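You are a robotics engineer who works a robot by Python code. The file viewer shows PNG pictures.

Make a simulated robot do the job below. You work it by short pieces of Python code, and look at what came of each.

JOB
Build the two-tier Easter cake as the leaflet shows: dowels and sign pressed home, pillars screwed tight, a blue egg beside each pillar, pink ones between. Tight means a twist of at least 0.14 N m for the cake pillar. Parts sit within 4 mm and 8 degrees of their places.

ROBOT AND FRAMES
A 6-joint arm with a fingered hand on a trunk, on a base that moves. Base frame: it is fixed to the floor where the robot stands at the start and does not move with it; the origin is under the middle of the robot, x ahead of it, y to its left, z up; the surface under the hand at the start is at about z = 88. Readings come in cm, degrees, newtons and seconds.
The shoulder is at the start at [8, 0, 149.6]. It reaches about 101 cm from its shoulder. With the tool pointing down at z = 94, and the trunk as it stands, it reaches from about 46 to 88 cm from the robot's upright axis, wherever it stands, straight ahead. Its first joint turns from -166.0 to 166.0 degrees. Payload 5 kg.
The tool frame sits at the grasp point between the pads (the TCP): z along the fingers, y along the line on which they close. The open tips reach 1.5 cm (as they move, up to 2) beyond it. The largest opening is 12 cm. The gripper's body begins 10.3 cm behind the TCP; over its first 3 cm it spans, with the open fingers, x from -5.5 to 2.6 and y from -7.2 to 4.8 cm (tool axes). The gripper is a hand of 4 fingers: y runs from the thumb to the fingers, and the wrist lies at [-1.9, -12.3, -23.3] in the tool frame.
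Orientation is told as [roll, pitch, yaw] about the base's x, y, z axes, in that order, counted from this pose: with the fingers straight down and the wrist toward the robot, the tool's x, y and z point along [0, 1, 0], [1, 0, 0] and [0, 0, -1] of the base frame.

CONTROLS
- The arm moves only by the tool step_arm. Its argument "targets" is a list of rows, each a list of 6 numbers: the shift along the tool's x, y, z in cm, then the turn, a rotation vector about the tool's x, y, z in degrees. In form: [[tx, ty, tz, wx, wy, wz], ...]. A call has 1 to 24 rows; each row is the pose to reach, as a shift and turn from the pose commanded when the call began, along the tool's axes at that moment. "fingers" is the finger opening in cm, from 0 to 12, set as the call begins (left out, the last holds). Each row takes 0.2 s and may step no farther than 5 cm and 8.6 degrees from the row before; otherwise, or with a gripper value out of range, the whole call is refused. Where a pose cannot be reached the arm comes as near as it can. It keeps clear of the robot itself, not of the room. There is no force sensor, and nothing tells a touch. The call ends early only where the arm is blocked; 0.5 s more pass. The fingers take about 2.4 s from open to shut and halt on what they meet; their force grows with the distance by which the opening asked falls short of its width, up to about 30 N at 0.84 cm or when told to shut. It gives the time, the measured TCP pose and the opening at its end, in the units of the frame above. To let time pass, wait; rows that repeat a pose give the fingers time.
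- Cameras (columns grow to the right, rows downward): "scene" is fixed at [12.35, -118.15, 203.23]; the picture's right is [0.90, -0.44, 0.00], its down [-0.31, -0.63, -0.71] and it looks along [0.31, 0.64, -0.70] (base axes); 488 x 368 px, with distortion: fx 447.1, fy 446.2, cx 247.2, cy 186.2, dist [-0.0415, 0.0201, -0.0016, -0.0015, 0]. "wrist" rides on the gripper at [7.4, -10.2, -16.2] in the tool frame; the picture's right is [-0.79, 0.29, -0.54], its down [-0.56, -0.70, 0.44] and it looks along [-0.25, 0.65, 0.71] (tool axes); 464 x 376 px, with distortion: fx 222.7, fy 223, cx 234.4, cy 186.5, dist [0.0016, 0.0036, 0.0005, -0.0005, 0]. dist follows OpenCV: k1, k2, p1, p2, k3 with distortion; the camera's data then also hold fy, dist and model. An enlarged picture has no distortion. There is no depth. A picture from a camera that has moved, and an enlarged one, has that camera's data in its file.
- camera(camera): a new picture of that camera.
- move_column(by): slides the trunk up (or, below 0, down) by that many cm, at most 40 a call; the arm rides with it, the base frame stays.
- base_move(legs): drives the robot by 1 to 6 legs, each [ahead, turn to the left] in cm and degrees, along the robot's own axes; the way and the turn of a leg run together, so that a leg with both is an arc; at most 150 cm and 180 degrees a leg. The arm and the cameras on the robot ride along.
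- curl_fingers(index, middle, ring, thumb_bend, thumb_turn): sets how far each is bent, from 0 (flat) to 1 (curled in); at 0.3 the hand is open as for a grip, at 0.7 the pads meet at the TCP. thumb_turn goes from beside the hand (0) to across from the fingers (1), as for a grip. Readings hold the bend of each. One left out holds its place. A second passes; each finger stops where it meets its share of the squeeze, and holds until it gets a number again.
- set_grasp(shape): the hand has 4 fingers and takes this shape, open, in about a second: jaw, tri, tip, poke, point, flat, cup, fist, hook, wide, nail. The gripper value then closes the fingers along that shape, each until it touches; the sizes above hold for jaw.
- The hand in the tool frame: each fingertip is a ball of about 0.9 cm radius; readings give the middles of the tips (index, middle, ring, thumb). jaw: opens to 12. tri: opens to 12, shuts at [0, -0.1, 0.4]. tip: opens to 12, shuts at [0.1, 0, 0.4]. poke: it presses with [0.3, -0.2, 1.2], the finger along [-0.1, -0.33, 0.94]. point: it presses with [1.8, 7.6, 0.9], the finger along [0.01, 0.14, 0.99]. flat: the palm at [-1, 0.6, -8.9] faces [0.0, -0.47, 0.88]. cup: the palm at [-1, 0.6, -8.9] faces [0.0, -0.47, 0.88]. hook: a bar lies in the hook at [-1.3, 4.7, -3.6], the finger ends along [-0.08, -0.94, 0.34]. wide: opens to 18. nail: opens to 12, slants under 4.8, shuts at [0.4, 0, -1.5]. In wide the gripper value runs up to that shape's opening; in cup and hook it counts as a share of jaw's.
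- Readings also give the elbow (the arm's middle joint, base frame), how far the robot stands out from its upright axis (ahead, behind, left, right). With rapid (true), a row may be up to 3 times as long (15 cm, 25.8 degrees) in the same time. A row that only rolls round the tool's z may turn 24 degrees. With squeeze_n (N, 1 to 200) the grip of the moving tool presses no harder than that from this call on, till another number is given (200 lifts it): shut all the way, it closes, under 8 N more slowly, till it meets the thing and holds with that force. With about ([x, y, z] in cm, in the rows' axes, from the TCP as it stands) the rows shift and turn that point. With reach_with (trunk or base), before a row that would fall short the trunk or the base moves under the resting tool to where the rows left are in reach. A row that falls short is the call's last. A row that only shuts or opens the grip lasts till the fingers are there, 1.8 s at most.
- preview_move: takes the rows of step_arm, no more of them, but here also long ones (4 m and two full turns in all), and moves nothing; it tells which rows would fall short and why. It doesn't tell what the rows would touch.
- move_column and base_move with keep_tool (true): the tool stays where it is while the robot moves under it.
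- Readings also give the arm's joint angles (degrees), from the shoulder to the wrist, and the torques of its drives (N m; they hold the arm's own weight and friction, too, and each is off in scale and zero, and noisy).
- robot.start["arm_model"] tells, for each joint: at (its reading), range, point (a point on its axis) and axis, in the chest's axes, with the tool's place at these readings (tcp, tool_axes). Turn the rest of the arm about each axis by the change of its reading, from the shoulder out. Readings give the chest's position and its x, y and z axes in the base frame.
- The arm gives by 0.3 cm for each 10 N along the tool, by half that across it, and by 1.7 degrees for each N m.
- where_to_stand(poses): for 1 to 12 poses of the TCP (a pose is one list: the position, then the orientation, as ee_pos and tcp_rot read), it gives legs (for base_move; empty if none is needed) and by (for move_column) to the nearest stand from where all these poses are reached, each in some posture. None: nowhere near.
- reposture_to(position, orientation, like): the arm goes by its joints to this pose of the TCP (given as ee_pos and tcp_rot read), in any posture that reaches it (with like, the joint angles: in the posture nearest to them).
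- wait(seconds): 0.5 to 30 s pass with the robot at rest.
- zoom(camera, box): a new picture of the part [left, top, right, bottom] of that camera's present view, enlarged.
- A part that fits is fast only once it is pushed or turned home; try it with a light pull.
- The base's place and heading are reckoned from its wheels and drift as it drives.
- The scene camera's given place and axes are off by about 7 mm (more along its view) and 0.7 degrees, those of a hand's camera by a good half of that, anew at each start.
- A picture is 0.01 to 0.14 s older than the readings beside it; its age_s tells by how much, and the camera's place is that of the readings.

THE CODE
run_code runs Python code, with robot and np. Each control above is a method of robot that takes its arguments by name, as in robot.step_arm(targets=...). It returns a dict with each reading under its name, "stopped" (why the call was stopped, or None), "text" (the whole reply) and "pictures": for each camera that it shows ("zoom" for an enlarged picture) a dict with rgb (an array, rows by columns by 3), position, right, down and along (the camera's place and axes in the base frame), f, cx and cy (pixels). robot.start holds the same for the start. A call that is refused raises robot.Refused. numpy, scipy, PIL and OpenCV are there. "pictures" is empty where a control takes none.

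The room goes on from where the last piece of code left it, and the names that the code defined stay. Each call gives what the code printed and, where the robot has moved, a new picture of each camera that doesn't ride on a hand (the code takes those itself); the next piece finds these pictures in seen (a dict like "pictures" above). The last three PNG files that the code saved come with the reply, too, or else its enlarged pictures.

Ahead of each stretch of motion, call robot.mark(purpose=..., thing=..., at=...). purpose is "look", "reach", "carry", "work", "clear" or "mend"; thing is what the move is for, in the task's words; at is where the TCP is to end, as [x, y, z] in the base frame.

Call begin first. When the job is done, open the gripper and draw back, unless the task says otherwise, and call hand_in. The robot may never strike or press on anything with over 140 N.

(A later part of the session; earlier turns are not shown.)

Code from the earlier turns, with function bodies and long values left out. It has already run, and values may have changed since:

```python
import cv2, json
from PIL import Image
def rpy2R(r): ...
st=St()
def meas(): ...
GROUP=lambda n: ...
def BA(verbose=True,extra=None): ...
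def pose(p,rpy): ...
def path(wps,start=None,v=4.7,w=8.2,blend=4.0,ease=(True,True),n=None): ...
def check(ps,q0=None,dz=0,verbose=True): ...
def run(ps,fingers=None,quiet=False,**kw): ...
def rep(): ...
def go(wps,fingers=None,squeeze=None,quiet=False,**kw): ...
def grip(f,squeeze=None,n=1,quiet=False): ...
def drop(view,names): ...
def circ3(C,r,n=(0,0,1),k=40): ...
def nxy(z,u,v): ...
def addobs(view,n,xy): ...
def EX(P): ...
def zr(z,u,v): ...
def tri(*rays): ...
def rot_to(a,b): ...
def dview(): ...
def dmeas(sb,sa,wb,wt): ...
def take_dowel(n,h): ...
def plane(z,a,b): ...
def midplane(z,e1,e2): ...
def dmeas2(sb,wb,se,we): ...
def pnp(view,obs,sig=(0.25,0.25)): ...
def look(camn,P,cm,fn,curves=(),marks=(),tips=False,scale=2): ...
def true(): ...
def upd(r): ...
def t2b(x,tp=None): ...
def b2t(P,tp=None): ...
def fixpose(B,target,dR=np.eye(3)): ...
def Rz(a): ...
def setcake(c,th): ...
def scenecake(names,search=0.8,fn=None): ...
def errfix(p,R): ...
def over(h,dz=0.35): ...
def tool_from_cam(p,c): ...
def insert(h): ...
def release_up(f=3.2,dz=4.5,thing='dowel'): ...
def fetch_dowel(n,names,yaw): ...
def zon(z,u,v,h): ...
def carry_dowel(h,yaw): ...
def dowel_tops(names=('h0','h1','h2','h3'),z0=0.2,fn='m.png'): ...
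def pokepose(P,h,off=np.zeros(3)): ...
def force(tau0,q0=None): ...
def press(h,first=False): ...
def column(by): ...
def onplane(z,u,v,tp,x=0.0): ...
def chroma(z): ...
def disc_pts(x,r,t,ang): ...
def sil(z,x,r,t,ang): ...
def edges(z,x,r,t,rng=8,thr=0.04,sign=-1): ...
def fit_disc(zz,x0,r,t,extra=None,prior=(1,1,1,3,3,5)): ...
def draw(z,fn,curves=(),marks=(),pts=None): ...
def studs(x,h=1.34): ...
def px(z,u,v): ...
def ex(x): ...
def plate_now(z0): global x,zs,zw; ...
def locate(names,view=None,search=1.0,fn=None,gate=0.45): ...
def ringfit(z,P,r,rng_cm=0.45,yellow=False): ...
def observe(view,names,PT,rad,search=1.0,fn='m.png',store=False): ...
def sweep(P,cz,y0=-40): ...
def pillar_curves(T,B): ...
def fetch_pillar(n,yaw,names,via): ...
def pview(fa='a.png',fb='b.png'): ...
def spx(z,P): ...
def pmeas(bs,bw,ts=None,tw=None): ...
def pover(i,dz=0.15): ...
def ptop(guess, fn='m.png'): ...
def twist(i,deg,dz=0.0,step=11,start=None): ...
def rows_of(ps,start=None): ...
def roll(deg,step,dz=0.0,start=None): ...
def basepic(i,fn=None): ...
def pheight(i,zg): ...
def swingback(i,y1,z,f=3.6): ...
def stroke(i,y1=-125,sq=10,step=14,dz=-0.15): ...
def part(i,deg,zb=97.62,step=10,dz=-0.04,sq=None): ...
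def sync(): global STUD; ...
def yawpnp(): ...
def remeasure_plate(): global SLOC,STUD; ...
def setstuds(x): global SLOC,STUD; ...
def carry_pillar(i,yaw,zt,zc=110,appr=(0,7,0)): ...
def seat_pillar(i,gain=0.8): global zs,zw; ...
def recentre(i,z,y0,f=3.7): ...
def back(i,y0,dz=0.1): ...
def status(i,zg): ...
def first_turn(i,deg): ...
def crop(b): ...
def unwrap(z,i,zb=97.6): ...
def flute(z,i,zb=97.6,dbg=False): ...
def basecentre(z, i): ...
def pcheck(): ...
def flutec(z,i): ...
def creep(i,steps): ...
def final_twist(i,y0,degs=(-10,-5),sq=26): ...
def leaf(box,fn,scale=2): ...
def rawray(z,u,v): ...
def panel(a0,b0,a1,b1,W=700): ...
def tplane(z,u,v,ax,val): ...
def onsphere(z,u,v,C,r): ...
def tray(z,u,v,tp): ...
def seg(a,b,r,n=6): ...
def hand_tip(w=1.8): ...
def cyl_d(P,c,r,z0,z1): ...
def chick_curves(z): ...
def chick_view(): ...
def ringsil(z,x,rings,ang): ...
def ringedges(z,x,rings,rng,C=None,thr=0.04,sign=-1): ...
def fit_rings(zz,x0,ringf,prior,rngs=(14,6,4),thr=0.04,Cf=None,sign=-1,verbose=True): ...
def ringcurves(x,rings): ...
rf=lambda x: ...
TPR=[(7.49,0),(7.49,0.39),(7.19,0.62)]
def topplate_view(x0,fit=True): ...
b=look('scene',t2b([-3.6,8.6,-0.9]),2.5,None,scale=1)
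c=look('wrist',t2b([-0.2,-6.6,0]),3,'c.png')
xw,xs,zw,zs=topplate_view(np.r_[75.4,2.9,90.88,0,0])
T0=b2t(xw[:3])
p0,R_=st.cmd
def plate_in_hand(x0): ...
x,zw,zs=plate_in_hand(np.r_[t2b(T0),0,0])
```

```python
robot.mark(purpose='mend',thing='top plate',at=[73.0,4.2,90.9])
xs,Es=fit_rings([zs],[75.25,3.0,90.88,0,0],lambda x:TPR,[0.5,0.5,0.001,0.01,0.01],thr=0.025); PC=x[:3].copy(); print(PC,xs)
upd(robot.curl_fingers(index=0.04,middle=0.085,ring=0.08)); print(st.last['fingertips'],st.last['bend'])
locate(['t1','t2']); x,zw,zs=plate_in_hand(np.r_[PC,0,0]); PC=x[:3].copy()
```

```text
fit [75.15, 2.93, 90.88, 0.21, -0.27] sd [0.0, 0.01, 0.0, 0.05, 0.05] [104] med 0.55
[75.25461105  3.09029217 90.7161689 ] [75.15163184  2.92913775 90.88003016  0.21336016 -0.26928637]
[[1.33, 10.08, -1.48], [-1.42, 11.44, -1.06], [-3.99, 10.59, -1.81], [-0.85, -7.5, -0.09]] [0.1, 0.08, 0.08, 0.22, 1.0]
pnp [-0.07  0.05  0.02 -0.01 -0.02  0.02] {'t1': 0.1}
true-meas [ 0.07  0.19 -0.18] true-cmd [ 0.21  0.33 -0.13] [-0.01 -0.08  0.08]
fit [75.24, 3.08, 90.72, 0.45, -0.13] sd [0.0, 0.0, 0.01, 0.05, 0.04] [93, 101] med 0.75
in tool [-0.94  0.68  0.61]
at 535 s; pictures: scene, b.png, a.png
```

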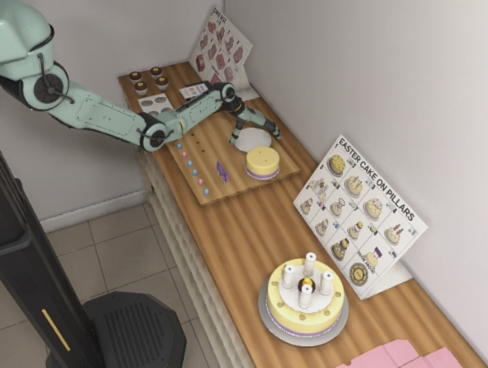

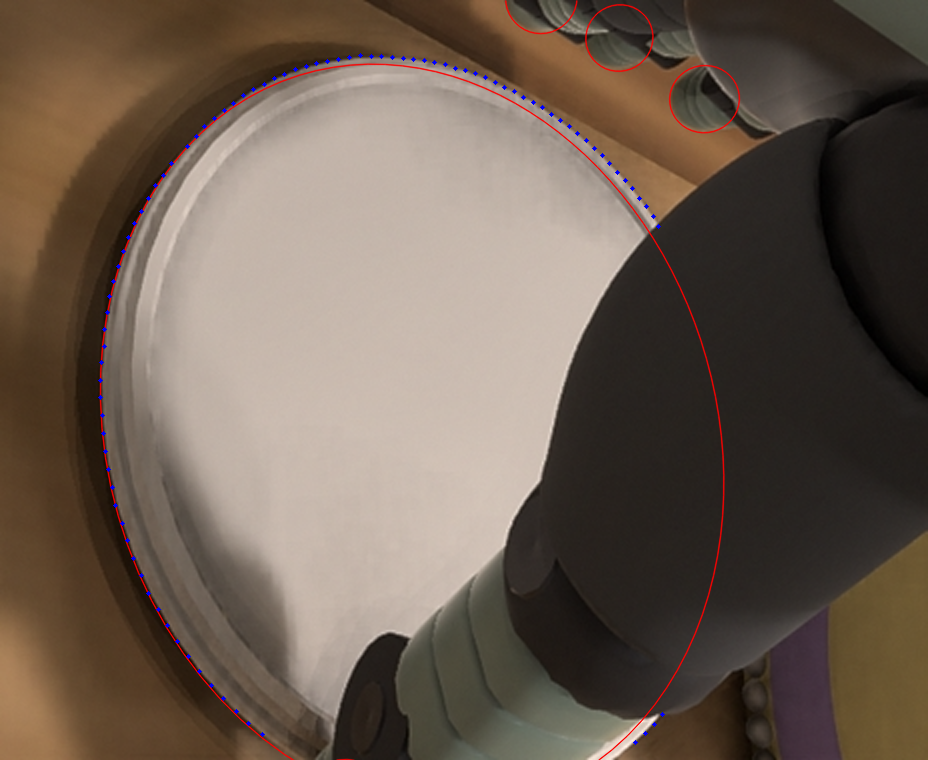

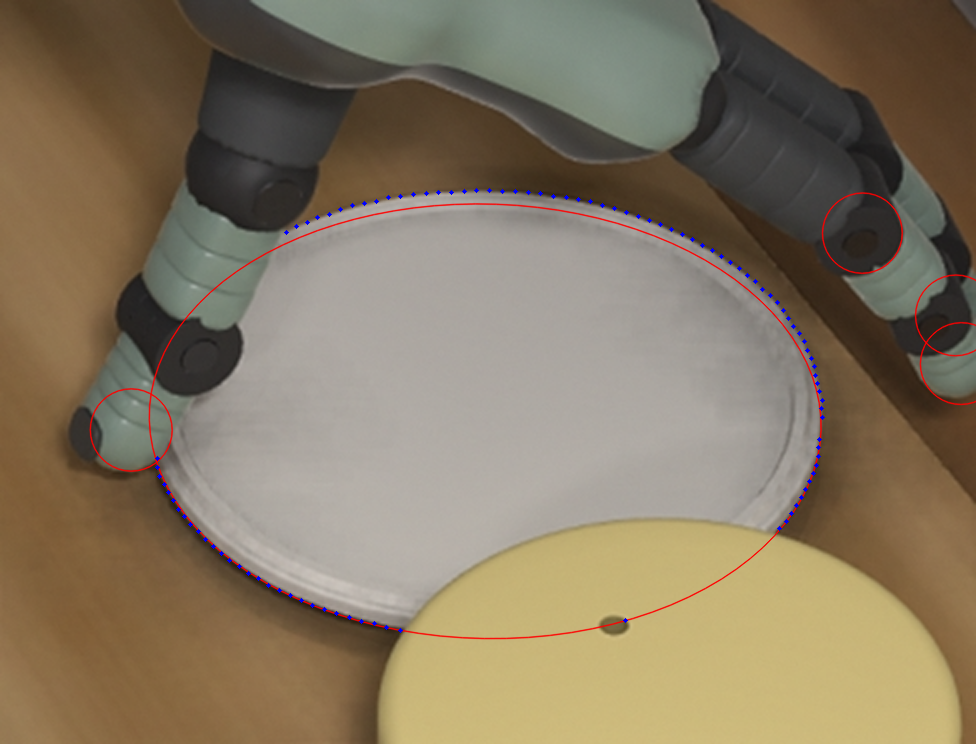

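```python
Rg=rpy2R([4,4,-10]); pt,Rt=true(); offs=pt-st.cmd[0]
pg=PC-Rg@[-1.3,2.15,0.6]; print(pg)
go([(pg-offs,Rg)],v=0.8,w=3)
upd(robot.curl_fingers(thumb_bend=0.345)); print(st.last['fingertips'],st.last['bend'])
upd(robot.wait(seconds=1.0)); print(st.last['fingertips'],st.last['bend'])
locate(['t1','t2']); x,zw,zs=plate_in_hand(np.r_[PC,0,0])
```

```text
[73.3979615   4.68484506 91.5591218 ]
check rows 2 err 0.00 margin 50 elbow z 117 maxdq 4 q [-24.  31.  63. -16. -65.  38.]
t 535.9 pos [73.22, 4.54, 91.74] rot [3.8, 3.8, -10.1] w 16.03 | err [0.03 0.19 0.05] [-0.23 -0.16 -0.09]
   tips [[1.26, 9.81, -1.16], [-1.42, 11.44, -1.06], [-3.99, 10.59, -1.81], [-0.81, -7.51, -0.16]] q [-24.5, 31.2, 0.0, 63.3, -16.8, -65.4, 38.3] tau [-0.67, 25.09, 1.23, 9.29, -0.22, 1.0, 0.19]
[[1.32, 10.52, -1.82], [-1.42, 11.44, -1.06], [-3.99, 10.59, -1.81], [0.06, -6.63, 0.34]] [0.07, 0.08, 0.08, 0.25, 1.0]
[[1.41, 10.53, -1.85], [-1.42, 11.44, -1.06], [-3.99, 10.59, -1.81], [0.06, -6.63, 0.34]] [0.07, 0.08, 0.08, 0.32, 1.0]
pnp [-0.11 -0.14  0.15  0.06 -0.06 -0.01] {'t1': 0.1}
true-meas [ 0.07 -0.   -0.17] true-cmd [ 0.11  0.17 -0.11] [-0.14 -0.11 -0.07]
fit [75.22, 3.03, 90.76, 0.43, -0.24] sd [0.0, 0.0, 0.01, 0.05, 0.04] [87, 101] med 0.68
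in tool [-1.17  2.19  0.59]
at 538 s; pictures: scene, b.png, a.png
```

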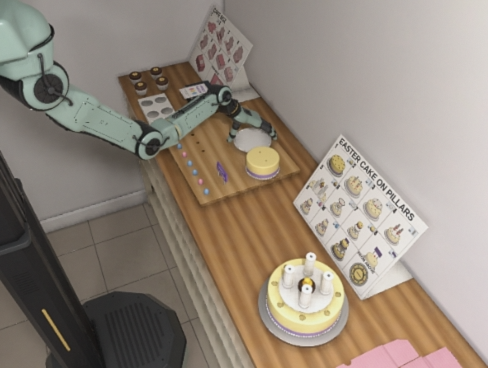

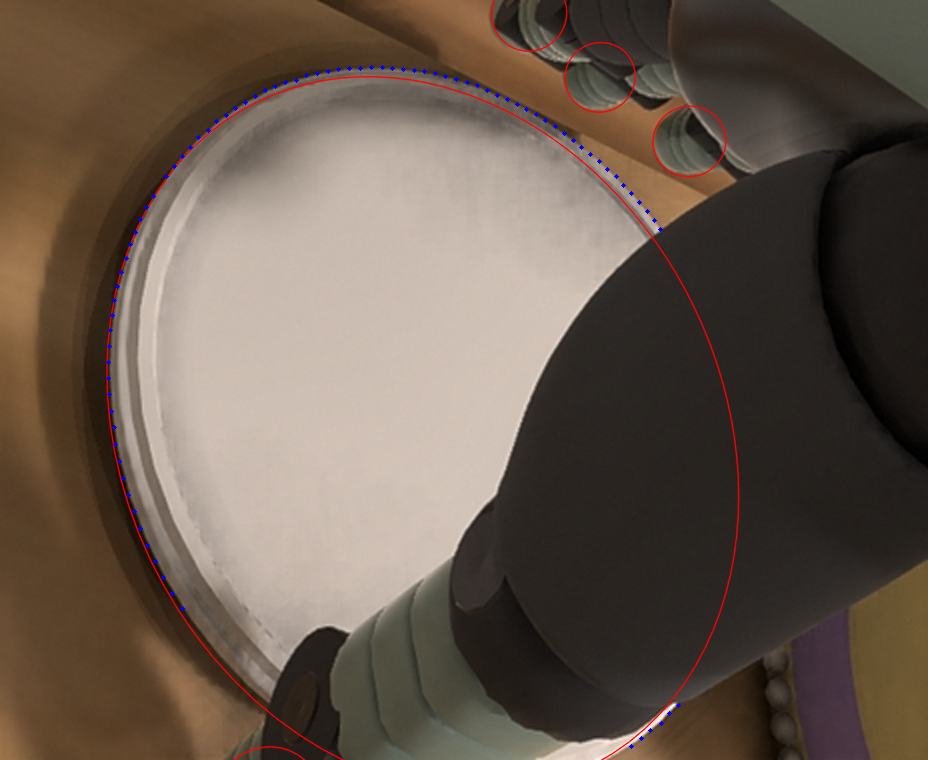

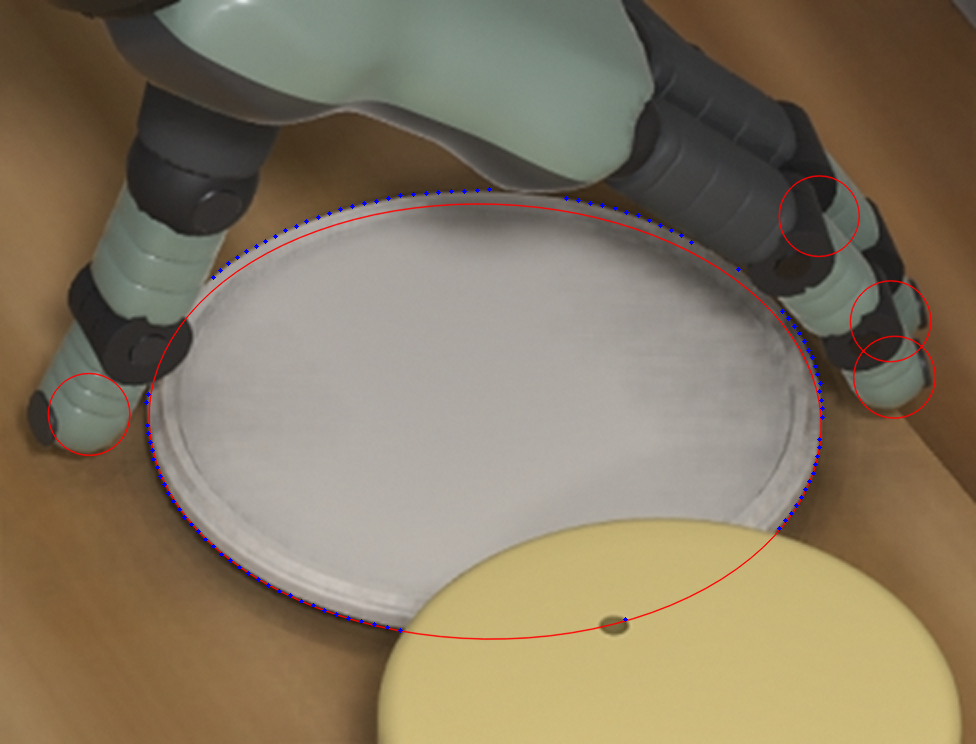

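```python
ims=[]
for k in range(2):
    upd(robot.wait(seconds=1.0)); print(st.last['fingertips'],st.last['bend'])
    ims.append(look('scene',t2b([0,-5.5,-2.5]),5,None,scale=1)['rgb'])
Image.fromarray(cv2.resize(np.hstack(ims),None,fx=1.4,fy=1.4,interpolation=cv2.INTER_CUBIC)).save('a.png')
```

```text
[[1.41, 10.53, -1.85], [-1.42, 11.44, -1.06], [-3.99, 10.59, -1.81], [0.14, -6.64, 0.35]] [0.07, 0.08, 0.08, 0.32, 1.0]
[[1.41, 10.53, -1.85], [-1.42, 11.44, -1.06], [-3.99, 10.59, -1.81], [0.14, -6.64, 0.35]] [0.07, 0.08, 0.08, 0.32, 0.99]
at 540 s; pictures: scene, a.png
```

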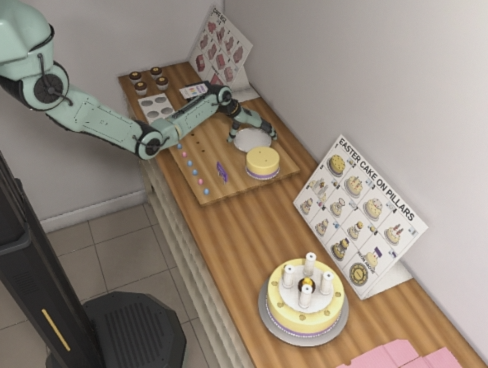

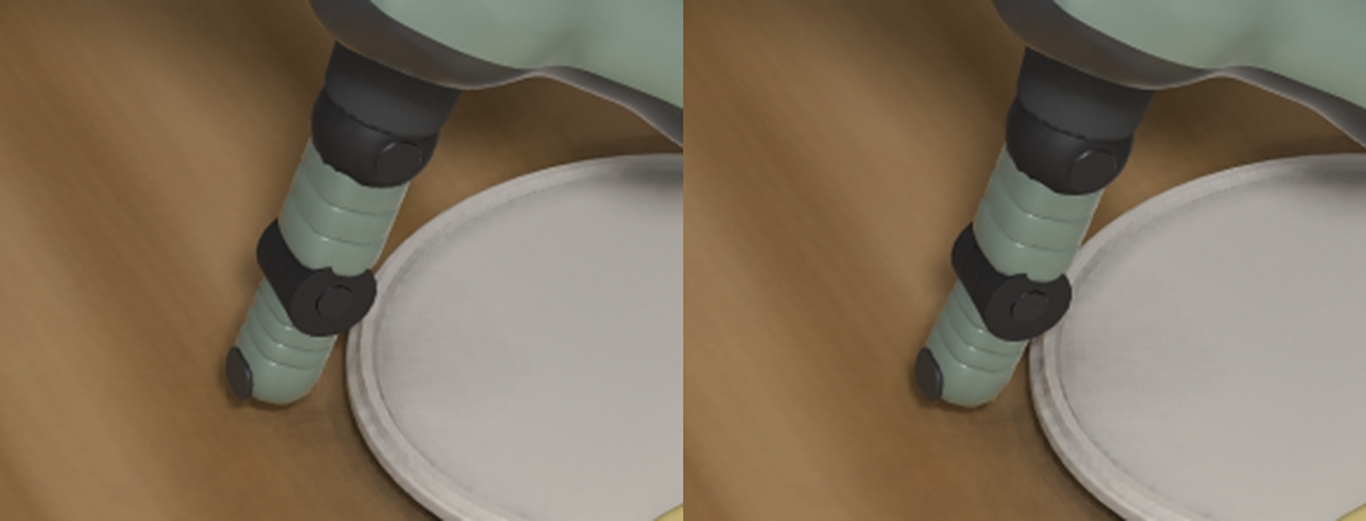

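```python
pt,Rt=true(); PC=x[:3].copy()
T={'th':np.array([0.1,-6.63,0.34]),'mid':np.array([-1.42,10.25,-0.45]),'ring':np.array([-3.9,9.8,-1.22]),'idx':np.array([1.25,10.0,-1.4])}
c=np.array([-1.2,1.85,0.0]); c[2]=T['mid'][2]+((Rt@(T['mid']-np.r_[c[:2],T['mid'][2]]))[2]*-1+0.03)
for k,t in T.items(): print(k,(Rt@(t-c)).round(2))
print(c); d=PC-(pt+Rt@c); print(d)
p0,R_=st.cmd; run(path([(p0+d,R_)],v=0.5)+[(p0+d,R_)],squeeze_n=24)
locate(['t1','t2']); x,zw,zs=plate_in_hand(np.r_[PC,0,0])
```

```text
th [-8.11  2.77  0.46]
mid [ 8.24 -1.73  0.03]
ring [ 7.4  -4.14  0.66]
idx [8.53 0.86 1.16]
[-1.2         1.85        0.15086666]
[ 0.3819726   0.00176554 -0.63498593]
t 541.3 pos [73.6, 4.56, 91.04] rot [3.7, 3.9, -10.2] w 16.89 | err [ 0.03  0.21 -0.02] [-0.31 -0.05 -0.18]
   tips [[1.45, 11.3, -2.62], [-1.42, 11.44, -1.06], [-3.99, 10.59, -1.81], [0.21, -6.86, 0.24]] q [-24.4, 32.2, 0.0, 60.5, -16.9, -63.6, 38.8] tau [-0.85, 24.22, 1.78, 9.67, -0.39, 1.07, 0.19]
true-meas [-0.06  0.14 -0.03] true-cmd [-0.03  0.35 -0.05] [-0.26 -0.09 -0.12]
fit [75.26, 3.08, 90.74, 0.11, -0.25] sd [0.01, 0.0, 0.01, 0.05, 0.04] [85, 82] med 0.63
in tool [-1.3   1.99  0.05]
at 541 s; pictures: scene, b.png, a.png
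```

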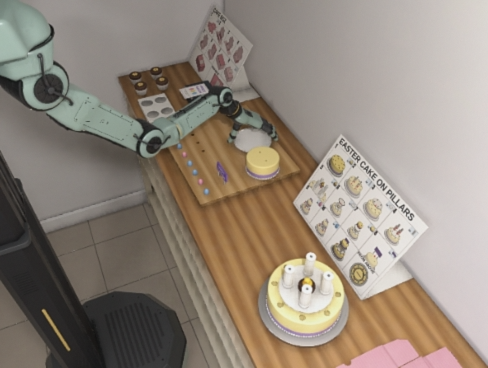

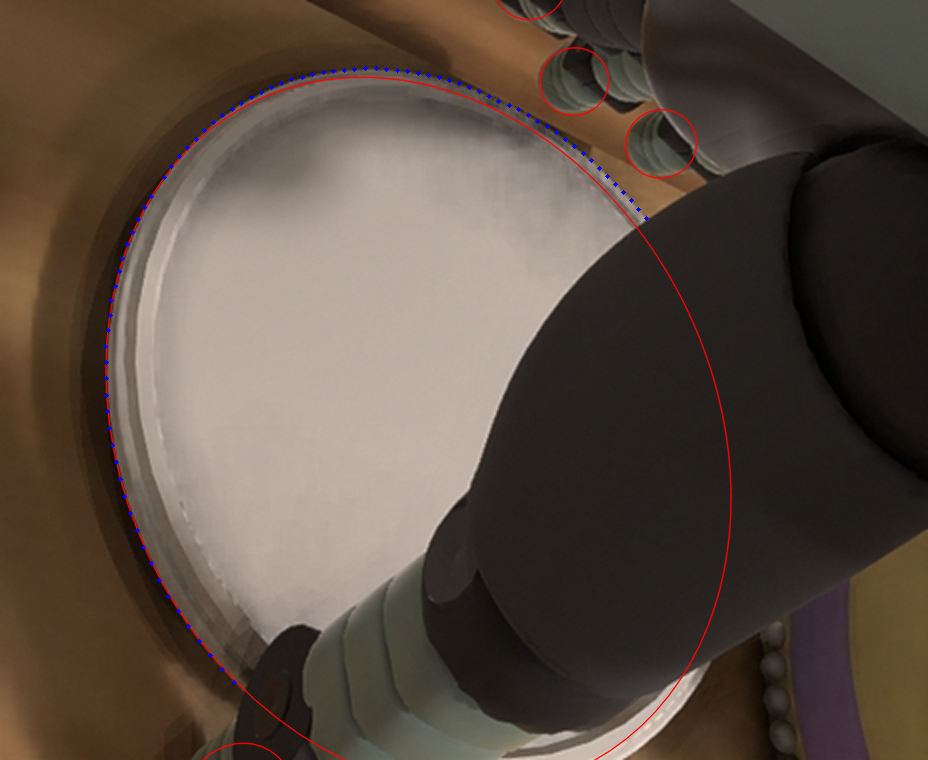

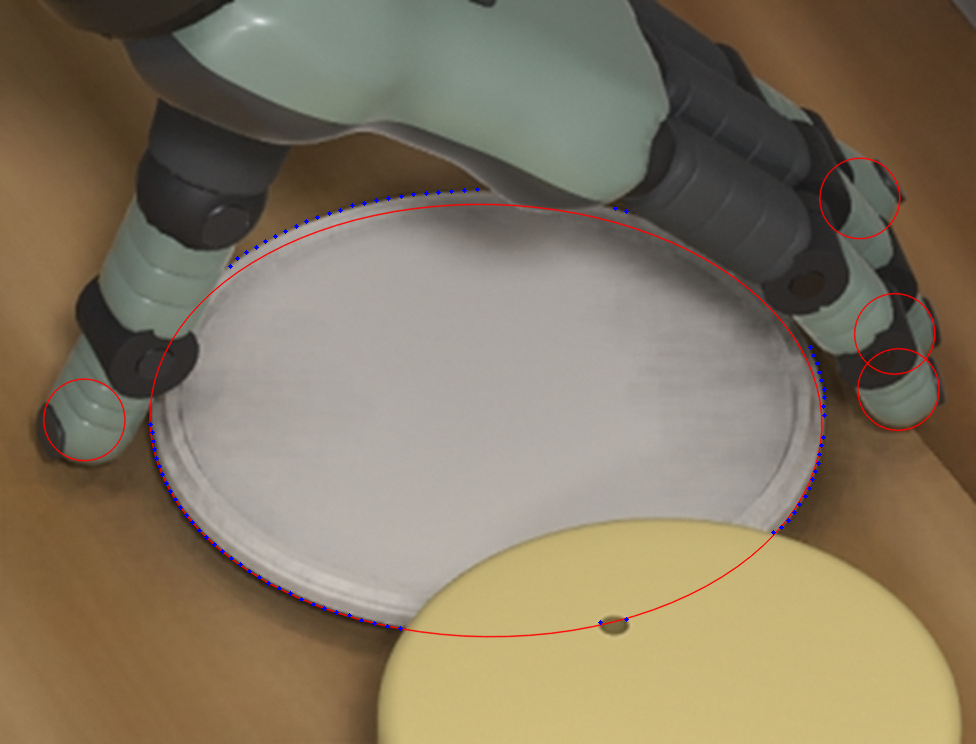

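```python
print(st.last['bend'])
upd(robot.curl_fingers(index=0.06,middle=0.11,ring=0.10,thumb_bend=0.35,thumb_turn=1.0)); print(st.last['fingertips'],st.last['bend'])
upd(robot.wait(seconds=0.8)); print(st.last['fingertips'],st.last['bend'])
locate(['t1','t2']); x,zw,zs=plate_in_hand(np.r_[PC,0,0]); T0=b2t(x[:3]); print([np.linalg.norm((np.array(t)-T0)[:2]).round(2) for t in st.last['fingertips']])
```

```text
[0.01, 0.08, 0.08, 0.24, 1.0]
[[1.43, 10.84, -2.08], [-1.41, 10.78, -0.72], [-4.03, 10.31, -1.53], [-0.05, -6.6, 0.32]] [0.06, 0.11, 0.1, 0.32, 1.0]
[[1.43, 10.84, -2.08], [-1.41, 10.78, -0.72], [-4.03, 10.31, -1.53], [-0.05, -6.6, 0.32]] [0.06, 0.11, 0.1, 0.32, 1.0]
true-meas [-0.07  0.14 -0.03] true-cmd [-0.04  0.35 -0.05] [-0.26 -0.11 -0.13]
fit [75.25, 3.07, 90.75, 0.03, -0.29] sd [0.01, 0.0, 0.01, 0.05, 0.05] [82, 76] med 0.74
in tool [-1.3   1.99  0.04]
[np.float64(9.26), np.float64(8.79), np.float64(8.75), np.float64(8.68)]
at 543 s; pictures: scene, b.png, a.png
```

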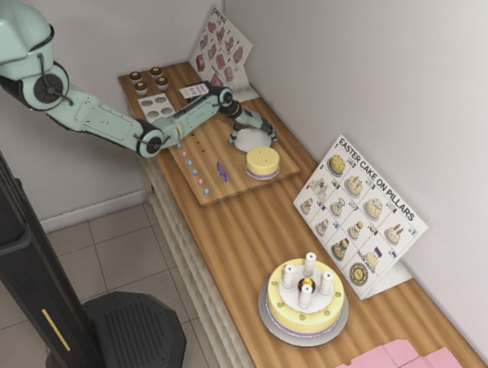

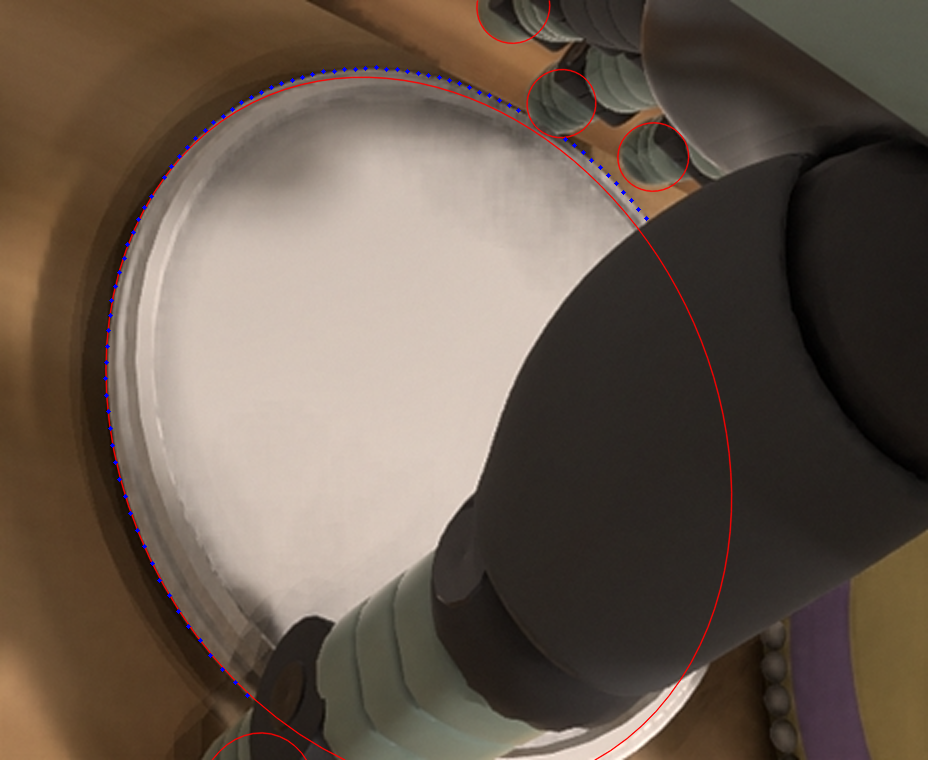

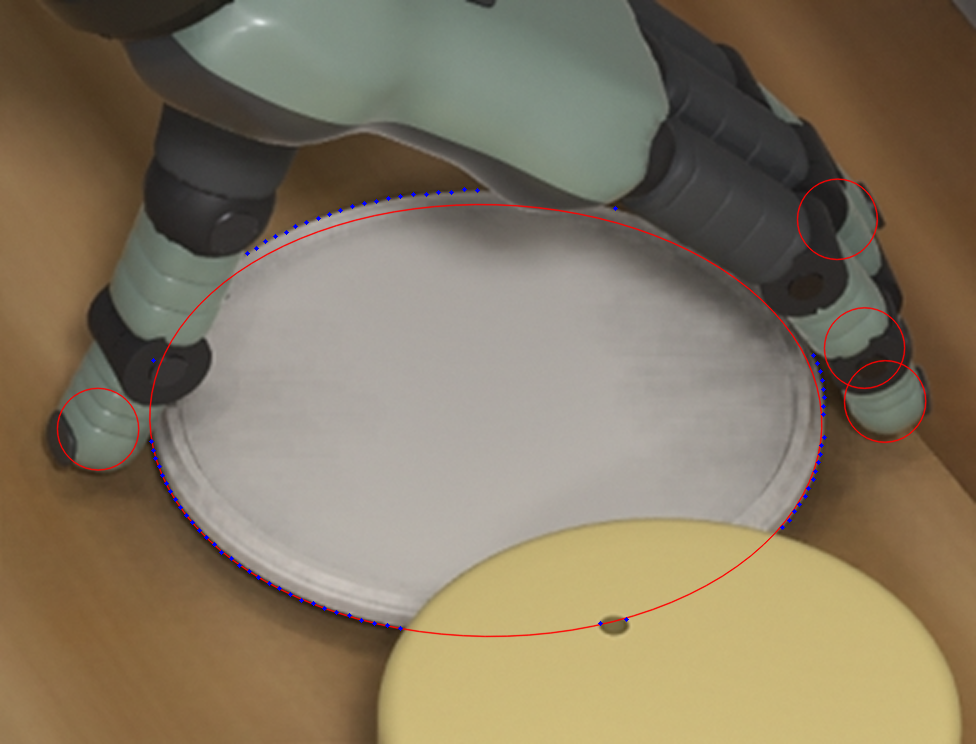

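```python
upd(robot.curl_fingers(middle=0.185,ring=0.18)); print(st.last['fingertips'],st.last['bend'],st.last['joint torques'])
upd(robot.wait(seconds=0.6)); print(st.last['fingertips'],st.last['bend'],st.last['joint torques'])
locate(['t1','t2']); x,zw,zs=plate_in_hand(np.r_[PC,0,0]); T0=b2t(x[:3]); print([np.linalg.norm((np.array(t)-T0)[:2]).round(2) for t in st.last['fingertips']],[(t2b(t)-x[:3])[2].round(2) for t in st.last['fingertips']])
```

```text
[[1.43, 10.84, -2.08], [-1.44, 9.22, 0.03], [-3.86, 8.76, -0.6], [0.6, -7.2, 0.15]] [0.06, 0.19, 0.19, 0.15, 1.0] [-1.69, 20.56, 1.17, 6.76, 0.2, 0.07, 0.34]
[[1.43, 10.84, -2.08], [-1.3, 9.75, -0.16], [-3.83, 9.13, -0.73], [0.84, -7.32, 0.08]] [0.06, 0.16, 0.18, 0.17, 0.99] [-0.36, 23.54, 2.08, 8.45, -0.14, 0.66, 0.22]
true-meas [-0.13  0.14 -0.01] true-cmd [-0.07  0.27  0.03] [-0.03 -0.24 -0.01]
fit [74.4, 3.65, 90.76, 0.19, -0.14] sd [0.01, 0.0, 0.01, 0.06, 0.05] [74, 75] med 0.66
in tool [-0.83  1.07  0.2 ]
[np.float64(10.03), np.float64(8.69), np.float64(8.6), np.float64(8.55)] [np.float64(1.78), np.float64(-0.25), np.float64(0.18), np.float64(0.78)]
at 545 s; pictures: scene, b.png, a.png
```

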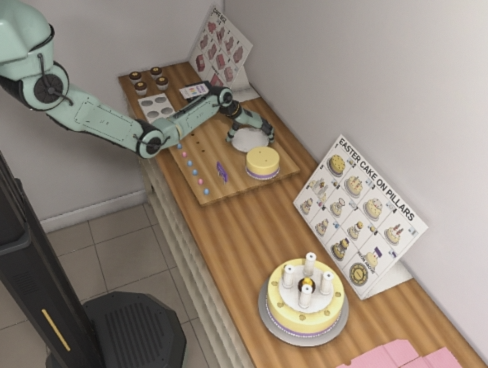

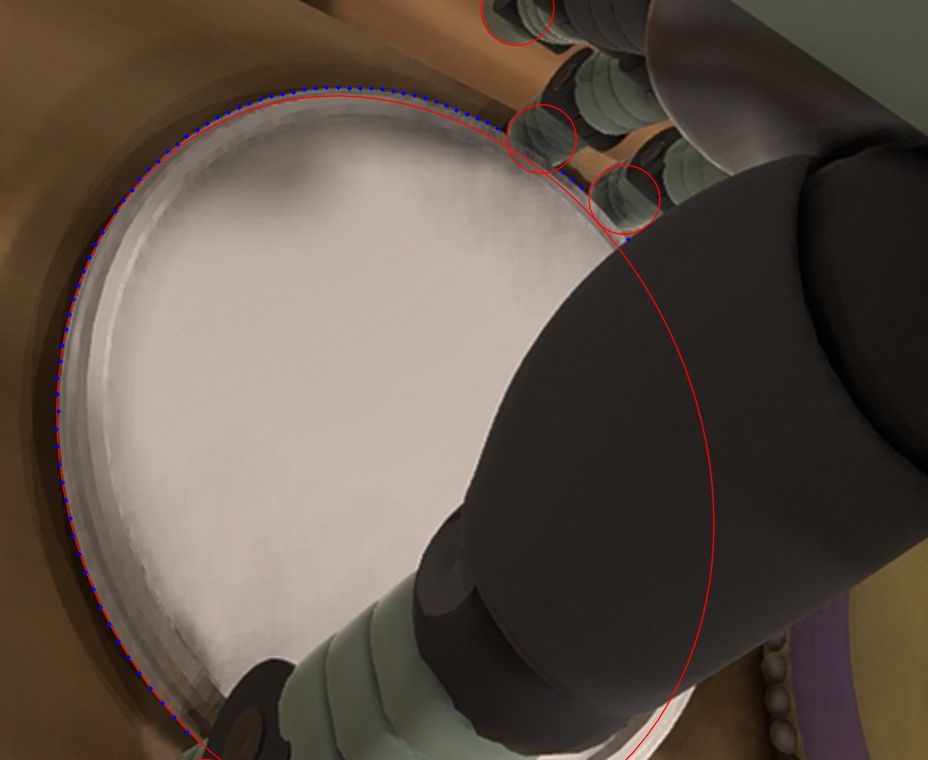

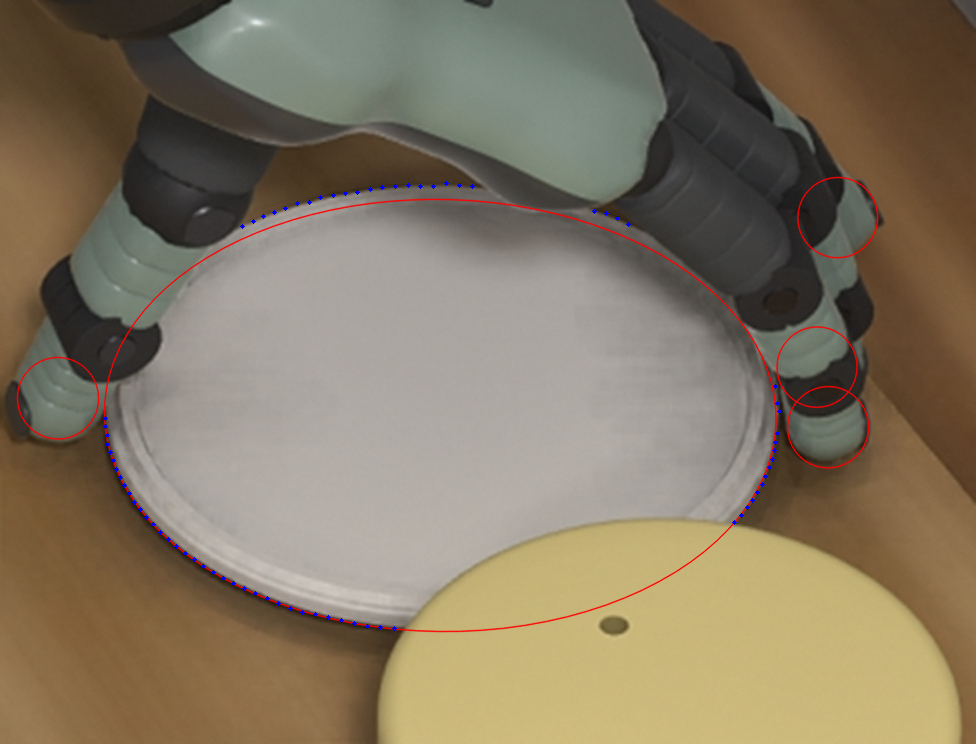

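```python
PC=x[:3].copy()
upd(robot.curl_fingers(middle=0.095,ring=0.095,thumb_bend=0.3)); print(st.last['fingertips'],st.last['bend'])
locate(['t1','t2']); x,zw,zs=plate_in_hand(np.r_[PC,0,0]); PC=x[:3].copy()
pt,Rt=true(); Rn=rpy2R([5.5,4,-10]); c=np.array([-1.15,2.05,0.03])
d=PC-(pt+Rn@c); print(d,{k:(Rn@(t-c))[2].round(2) for k,t in {'th':np.array([0,-6.35,0.35]),'mid':np.array([-1.42,10.45,-0.55]),'ring':np.array([-3.95,10.0,-1.35])}.items()})
p0,R_=st.cmd; run(path([(p0+d,Rn)],v=0.6,w=2)+[(p0+d,Rn)],squeeze_n=16)
locate(['t1','t2']); x,zw,zs=plate_in_hand(np.r_[PC,0,0]); T0=b2t(x[:3]); print([np.linalg.norm((np.array(t)-T0)[:2]).round(2) for t in st.last['fingertips']],[(t2b(t)-x[:3])[2].round(2) for t in st.last['fingertips']])
```

```text
[[1.43, 10.84, -2.08], [-1.34, 11.28, -0.99], [-4.06, 10.38, -1.6], [0.1, -6.97, 0.19]] [0.06, 0.09, 0.09, 0.32, 1.0]
true-meas [-0.14 -0.08  0.12] true-cmd [-0.15  0.03 -0.02] [-0.13 -0.   -0.08]
fit [74.54, 3.38, 90.97, 0.14, 0.49] sd [0.01, 0.0, 0.01, 0.06, 0.04] [98, 85] med 1.03
in tool [-0.79  1.27 -0.07]
[-0.69802188  0.47444496  0.21069311] {'th': np.float64(0.38), 'mid': np.float64(-0.04), 'ring': np.float64(0.55)}
t 547.0 pos [72.92, 4.91, 91.22] rot [5.3, 4.1, -9.9] w 16.42 | err [ 0.04  0.08 -0.05] [-0.18  0.13  0.11]
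   tips [[1.43, 10.84, -2.08], [-1.45, 11.13, -1.01], [-4.06, 10.38, -1.6], [0.02, -6.99, 0.19]] q [-24.5, 30.9, 0.0, 62.9, -15.5, -64.1, 38.9] tau [-0.54, 24.69, 1.94, 9.16, -0.31, 1.03, 0.19]
true-meas [-0.02  0.14 -0.09] true-cmd [ 0.02  0.22 -0.14] [-0.14  0.19  0.01]
fit [74.61, 3.46, 90.84, 0.24, 0.33] sd [0.0, 0.0, 0.0, 0.04, 0.04] [95, 85] med 0.57
in tool [-1.27  1.98  0.03]
[np.float64(9.26), np.float64(9.15), np.float64(8.85), np.float64(9.06)] [np.float64(1.7), np.float64(0.35), np.float64(0.75), np.float64(0.61)]
at 547 s; pictures: scene, b.png, a.png
```

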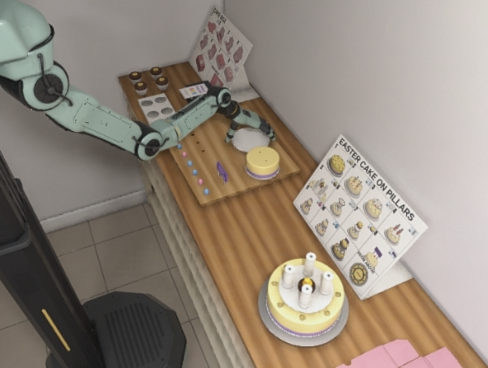

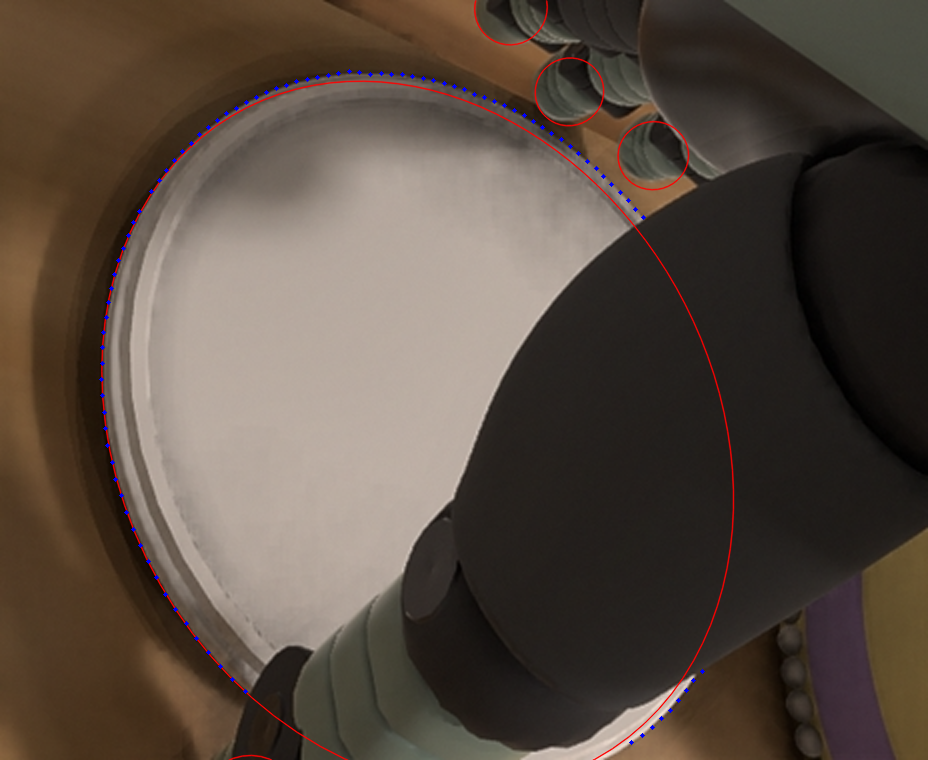

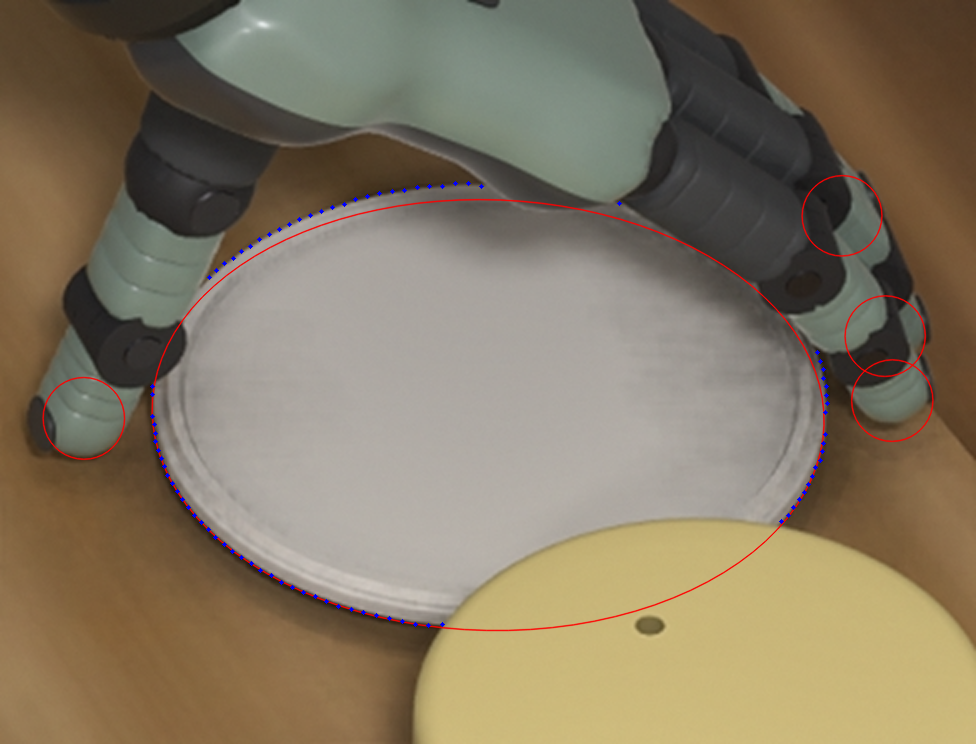

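```python
p0,R_=st.cmd; run([(p0+[0,0,0.08],R_)],quiet=True)
upd(robot.curl_fingers(middle=0.55,ring=0.55,thumb_bend=0.7)); print(st.last['fingertips'],st.last['bend'],st.last['joint torques'])
upd(robot.wait(seconds=0.6)); print(st.last['fingertips'],st.last['bend'],st.last['joint torques'])
locate(['t1','t2']); x,zw,zs=plate_in_hand(np.r_[PC,0,0]); T0=b2t(x[:3]); print([np.linalg.norm((np.array(t)-T0)[:2]).round(2) for t in st.last['fingertips']],[(t2b(t)-x[:3])[2].round(2) for t in st.last['fingertips']])
```

```text
[[1.43, 10.84, -2.08], [-1.67, 10.39, -0.45], [-4.15, 9.71, -1.13], [-0.44, -5.82, 0.55]] [0.06, 0.13, 0.13, 0.17, 1.0] [-0.75, 22.23, 1.87, 8.36, -0.35, 0.7, 0.24]
[[1.43, 10.84, -2.08], [-1.71, 10.41, -0.39], [-3.97, 9.83, -1.15], [-0.89, -5.82, 0.43]] [0.06, 0.13, 0.13, 0.13, 1.0] [-0.47, 22.73, 2.48, 8.42, -0.46, 0.67, 0.19]
true-meas [-0.18  0.03  0.05] true-cmd [-0.13  0.3   0.07] [-0.28  0.17  0.07]
fit [74.64, 3.17, 90.92, -0.03, 0.1] sd [0.0, 0.0, 0.01, 0.06, 0.05] [90, 64] med 0.71
in tool [-1.62  2.24  0.19]
[np.float64(9.13), np.float64(8.17), np.float64(7.95), np.float64(8.09)] [np.float64(1.92), np.float64(-0.01), np.float64(0.58), np.float64(0.41)]
at 549 s; pictures: scene, b.png, a.png
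```

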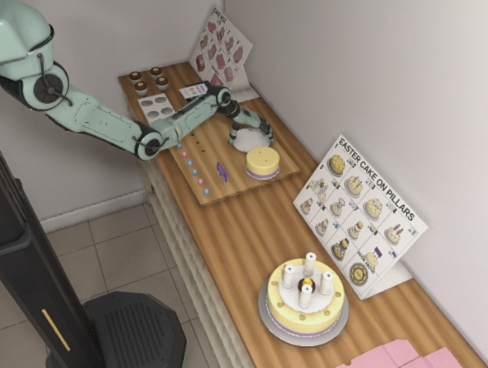

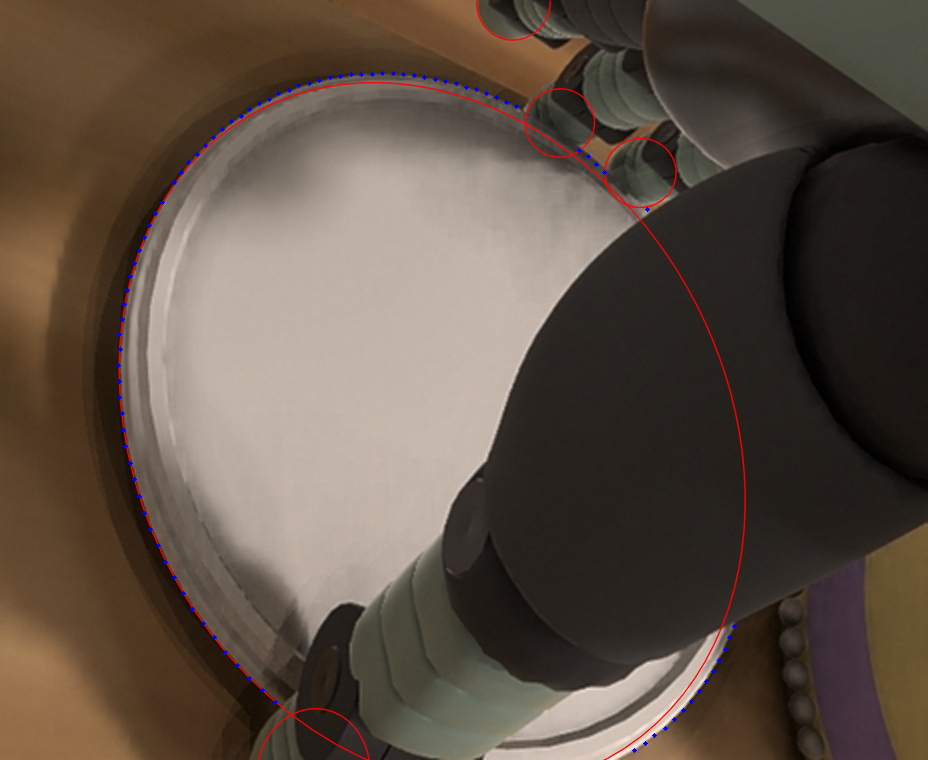

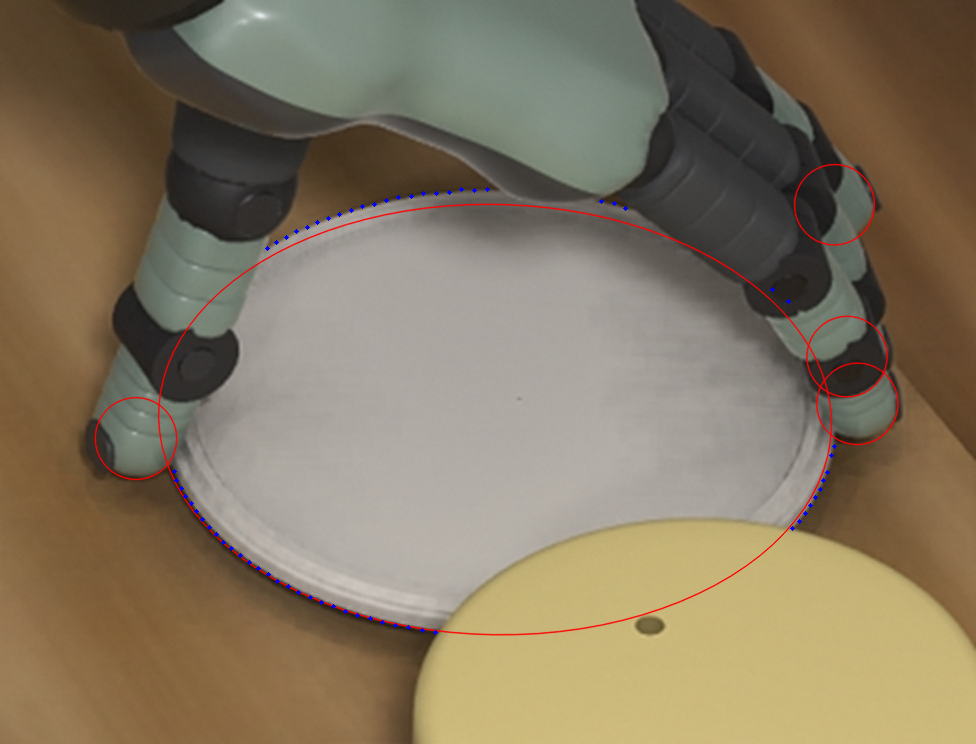

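```python
robot.mark(purpose='carry',thing='top plate',at=[55.0,-66.0,105.3])
p0,R_=st.cmd; run([(p0+[0,0,h],R_) for h in (0.25,0.6,0.9,0.9)])
locate(['t1','t2']); x,zw,zs=plate_in_hand(np.r_[t2b(T0),0,0]); T0=b2t(x[:3]); print([np.linalg.norm((np.array(t)-T0)[:2]).round(2) for t in st.last['fingertips']],[(t2b(t)-x[:3])[2].round(2) for t in st.last['fingertips']])
```

```text
t 550.5 pos [72.98, 4.97, 92.4] rot [5.3, 4.2, -10.0] w 13.21 | err [0.1  0.14 0.15] [-0.16  0.23  0.01]
   tips [[1.43, 10.84, -2.08], [-1.67, 9.45, 0.12], [-4.11, 8.84, -0.58], [-0.5, -3.62, 0.62]] q [-24.5, 30.9, 0.0, 64.9, -15.2, -66.2, 38.1] tau [-0.57, 21.38, 2.11, 6.64, 0.02, 0.39, 0.11]
pnp [-0.11 -0.15  0.16  0.07 -0.07 -0.01] {'t1': 0.1}
true-meas [ 0.    0.19 -0.04] true-cmd [0.11 0.34 0.11] [-0.01  0.25  0.08]
fit [75.43, 3.22, 91.65, -1.56, 6.38] sd [0.01, 0.02, 0.01, 0.11, 0.14] [16, 41] med 1.01
in tool [-1.54  2.79  0.36]
[np.float64(8.58), np.float64(6.67), np.float64(6.58), np.float64(6.49)] [np.float64(2.11), np.float64(-0.26), np.float64(0.24), np.float64(0.32)]
at 550 s; pictures: scene, b.png, a.png
```

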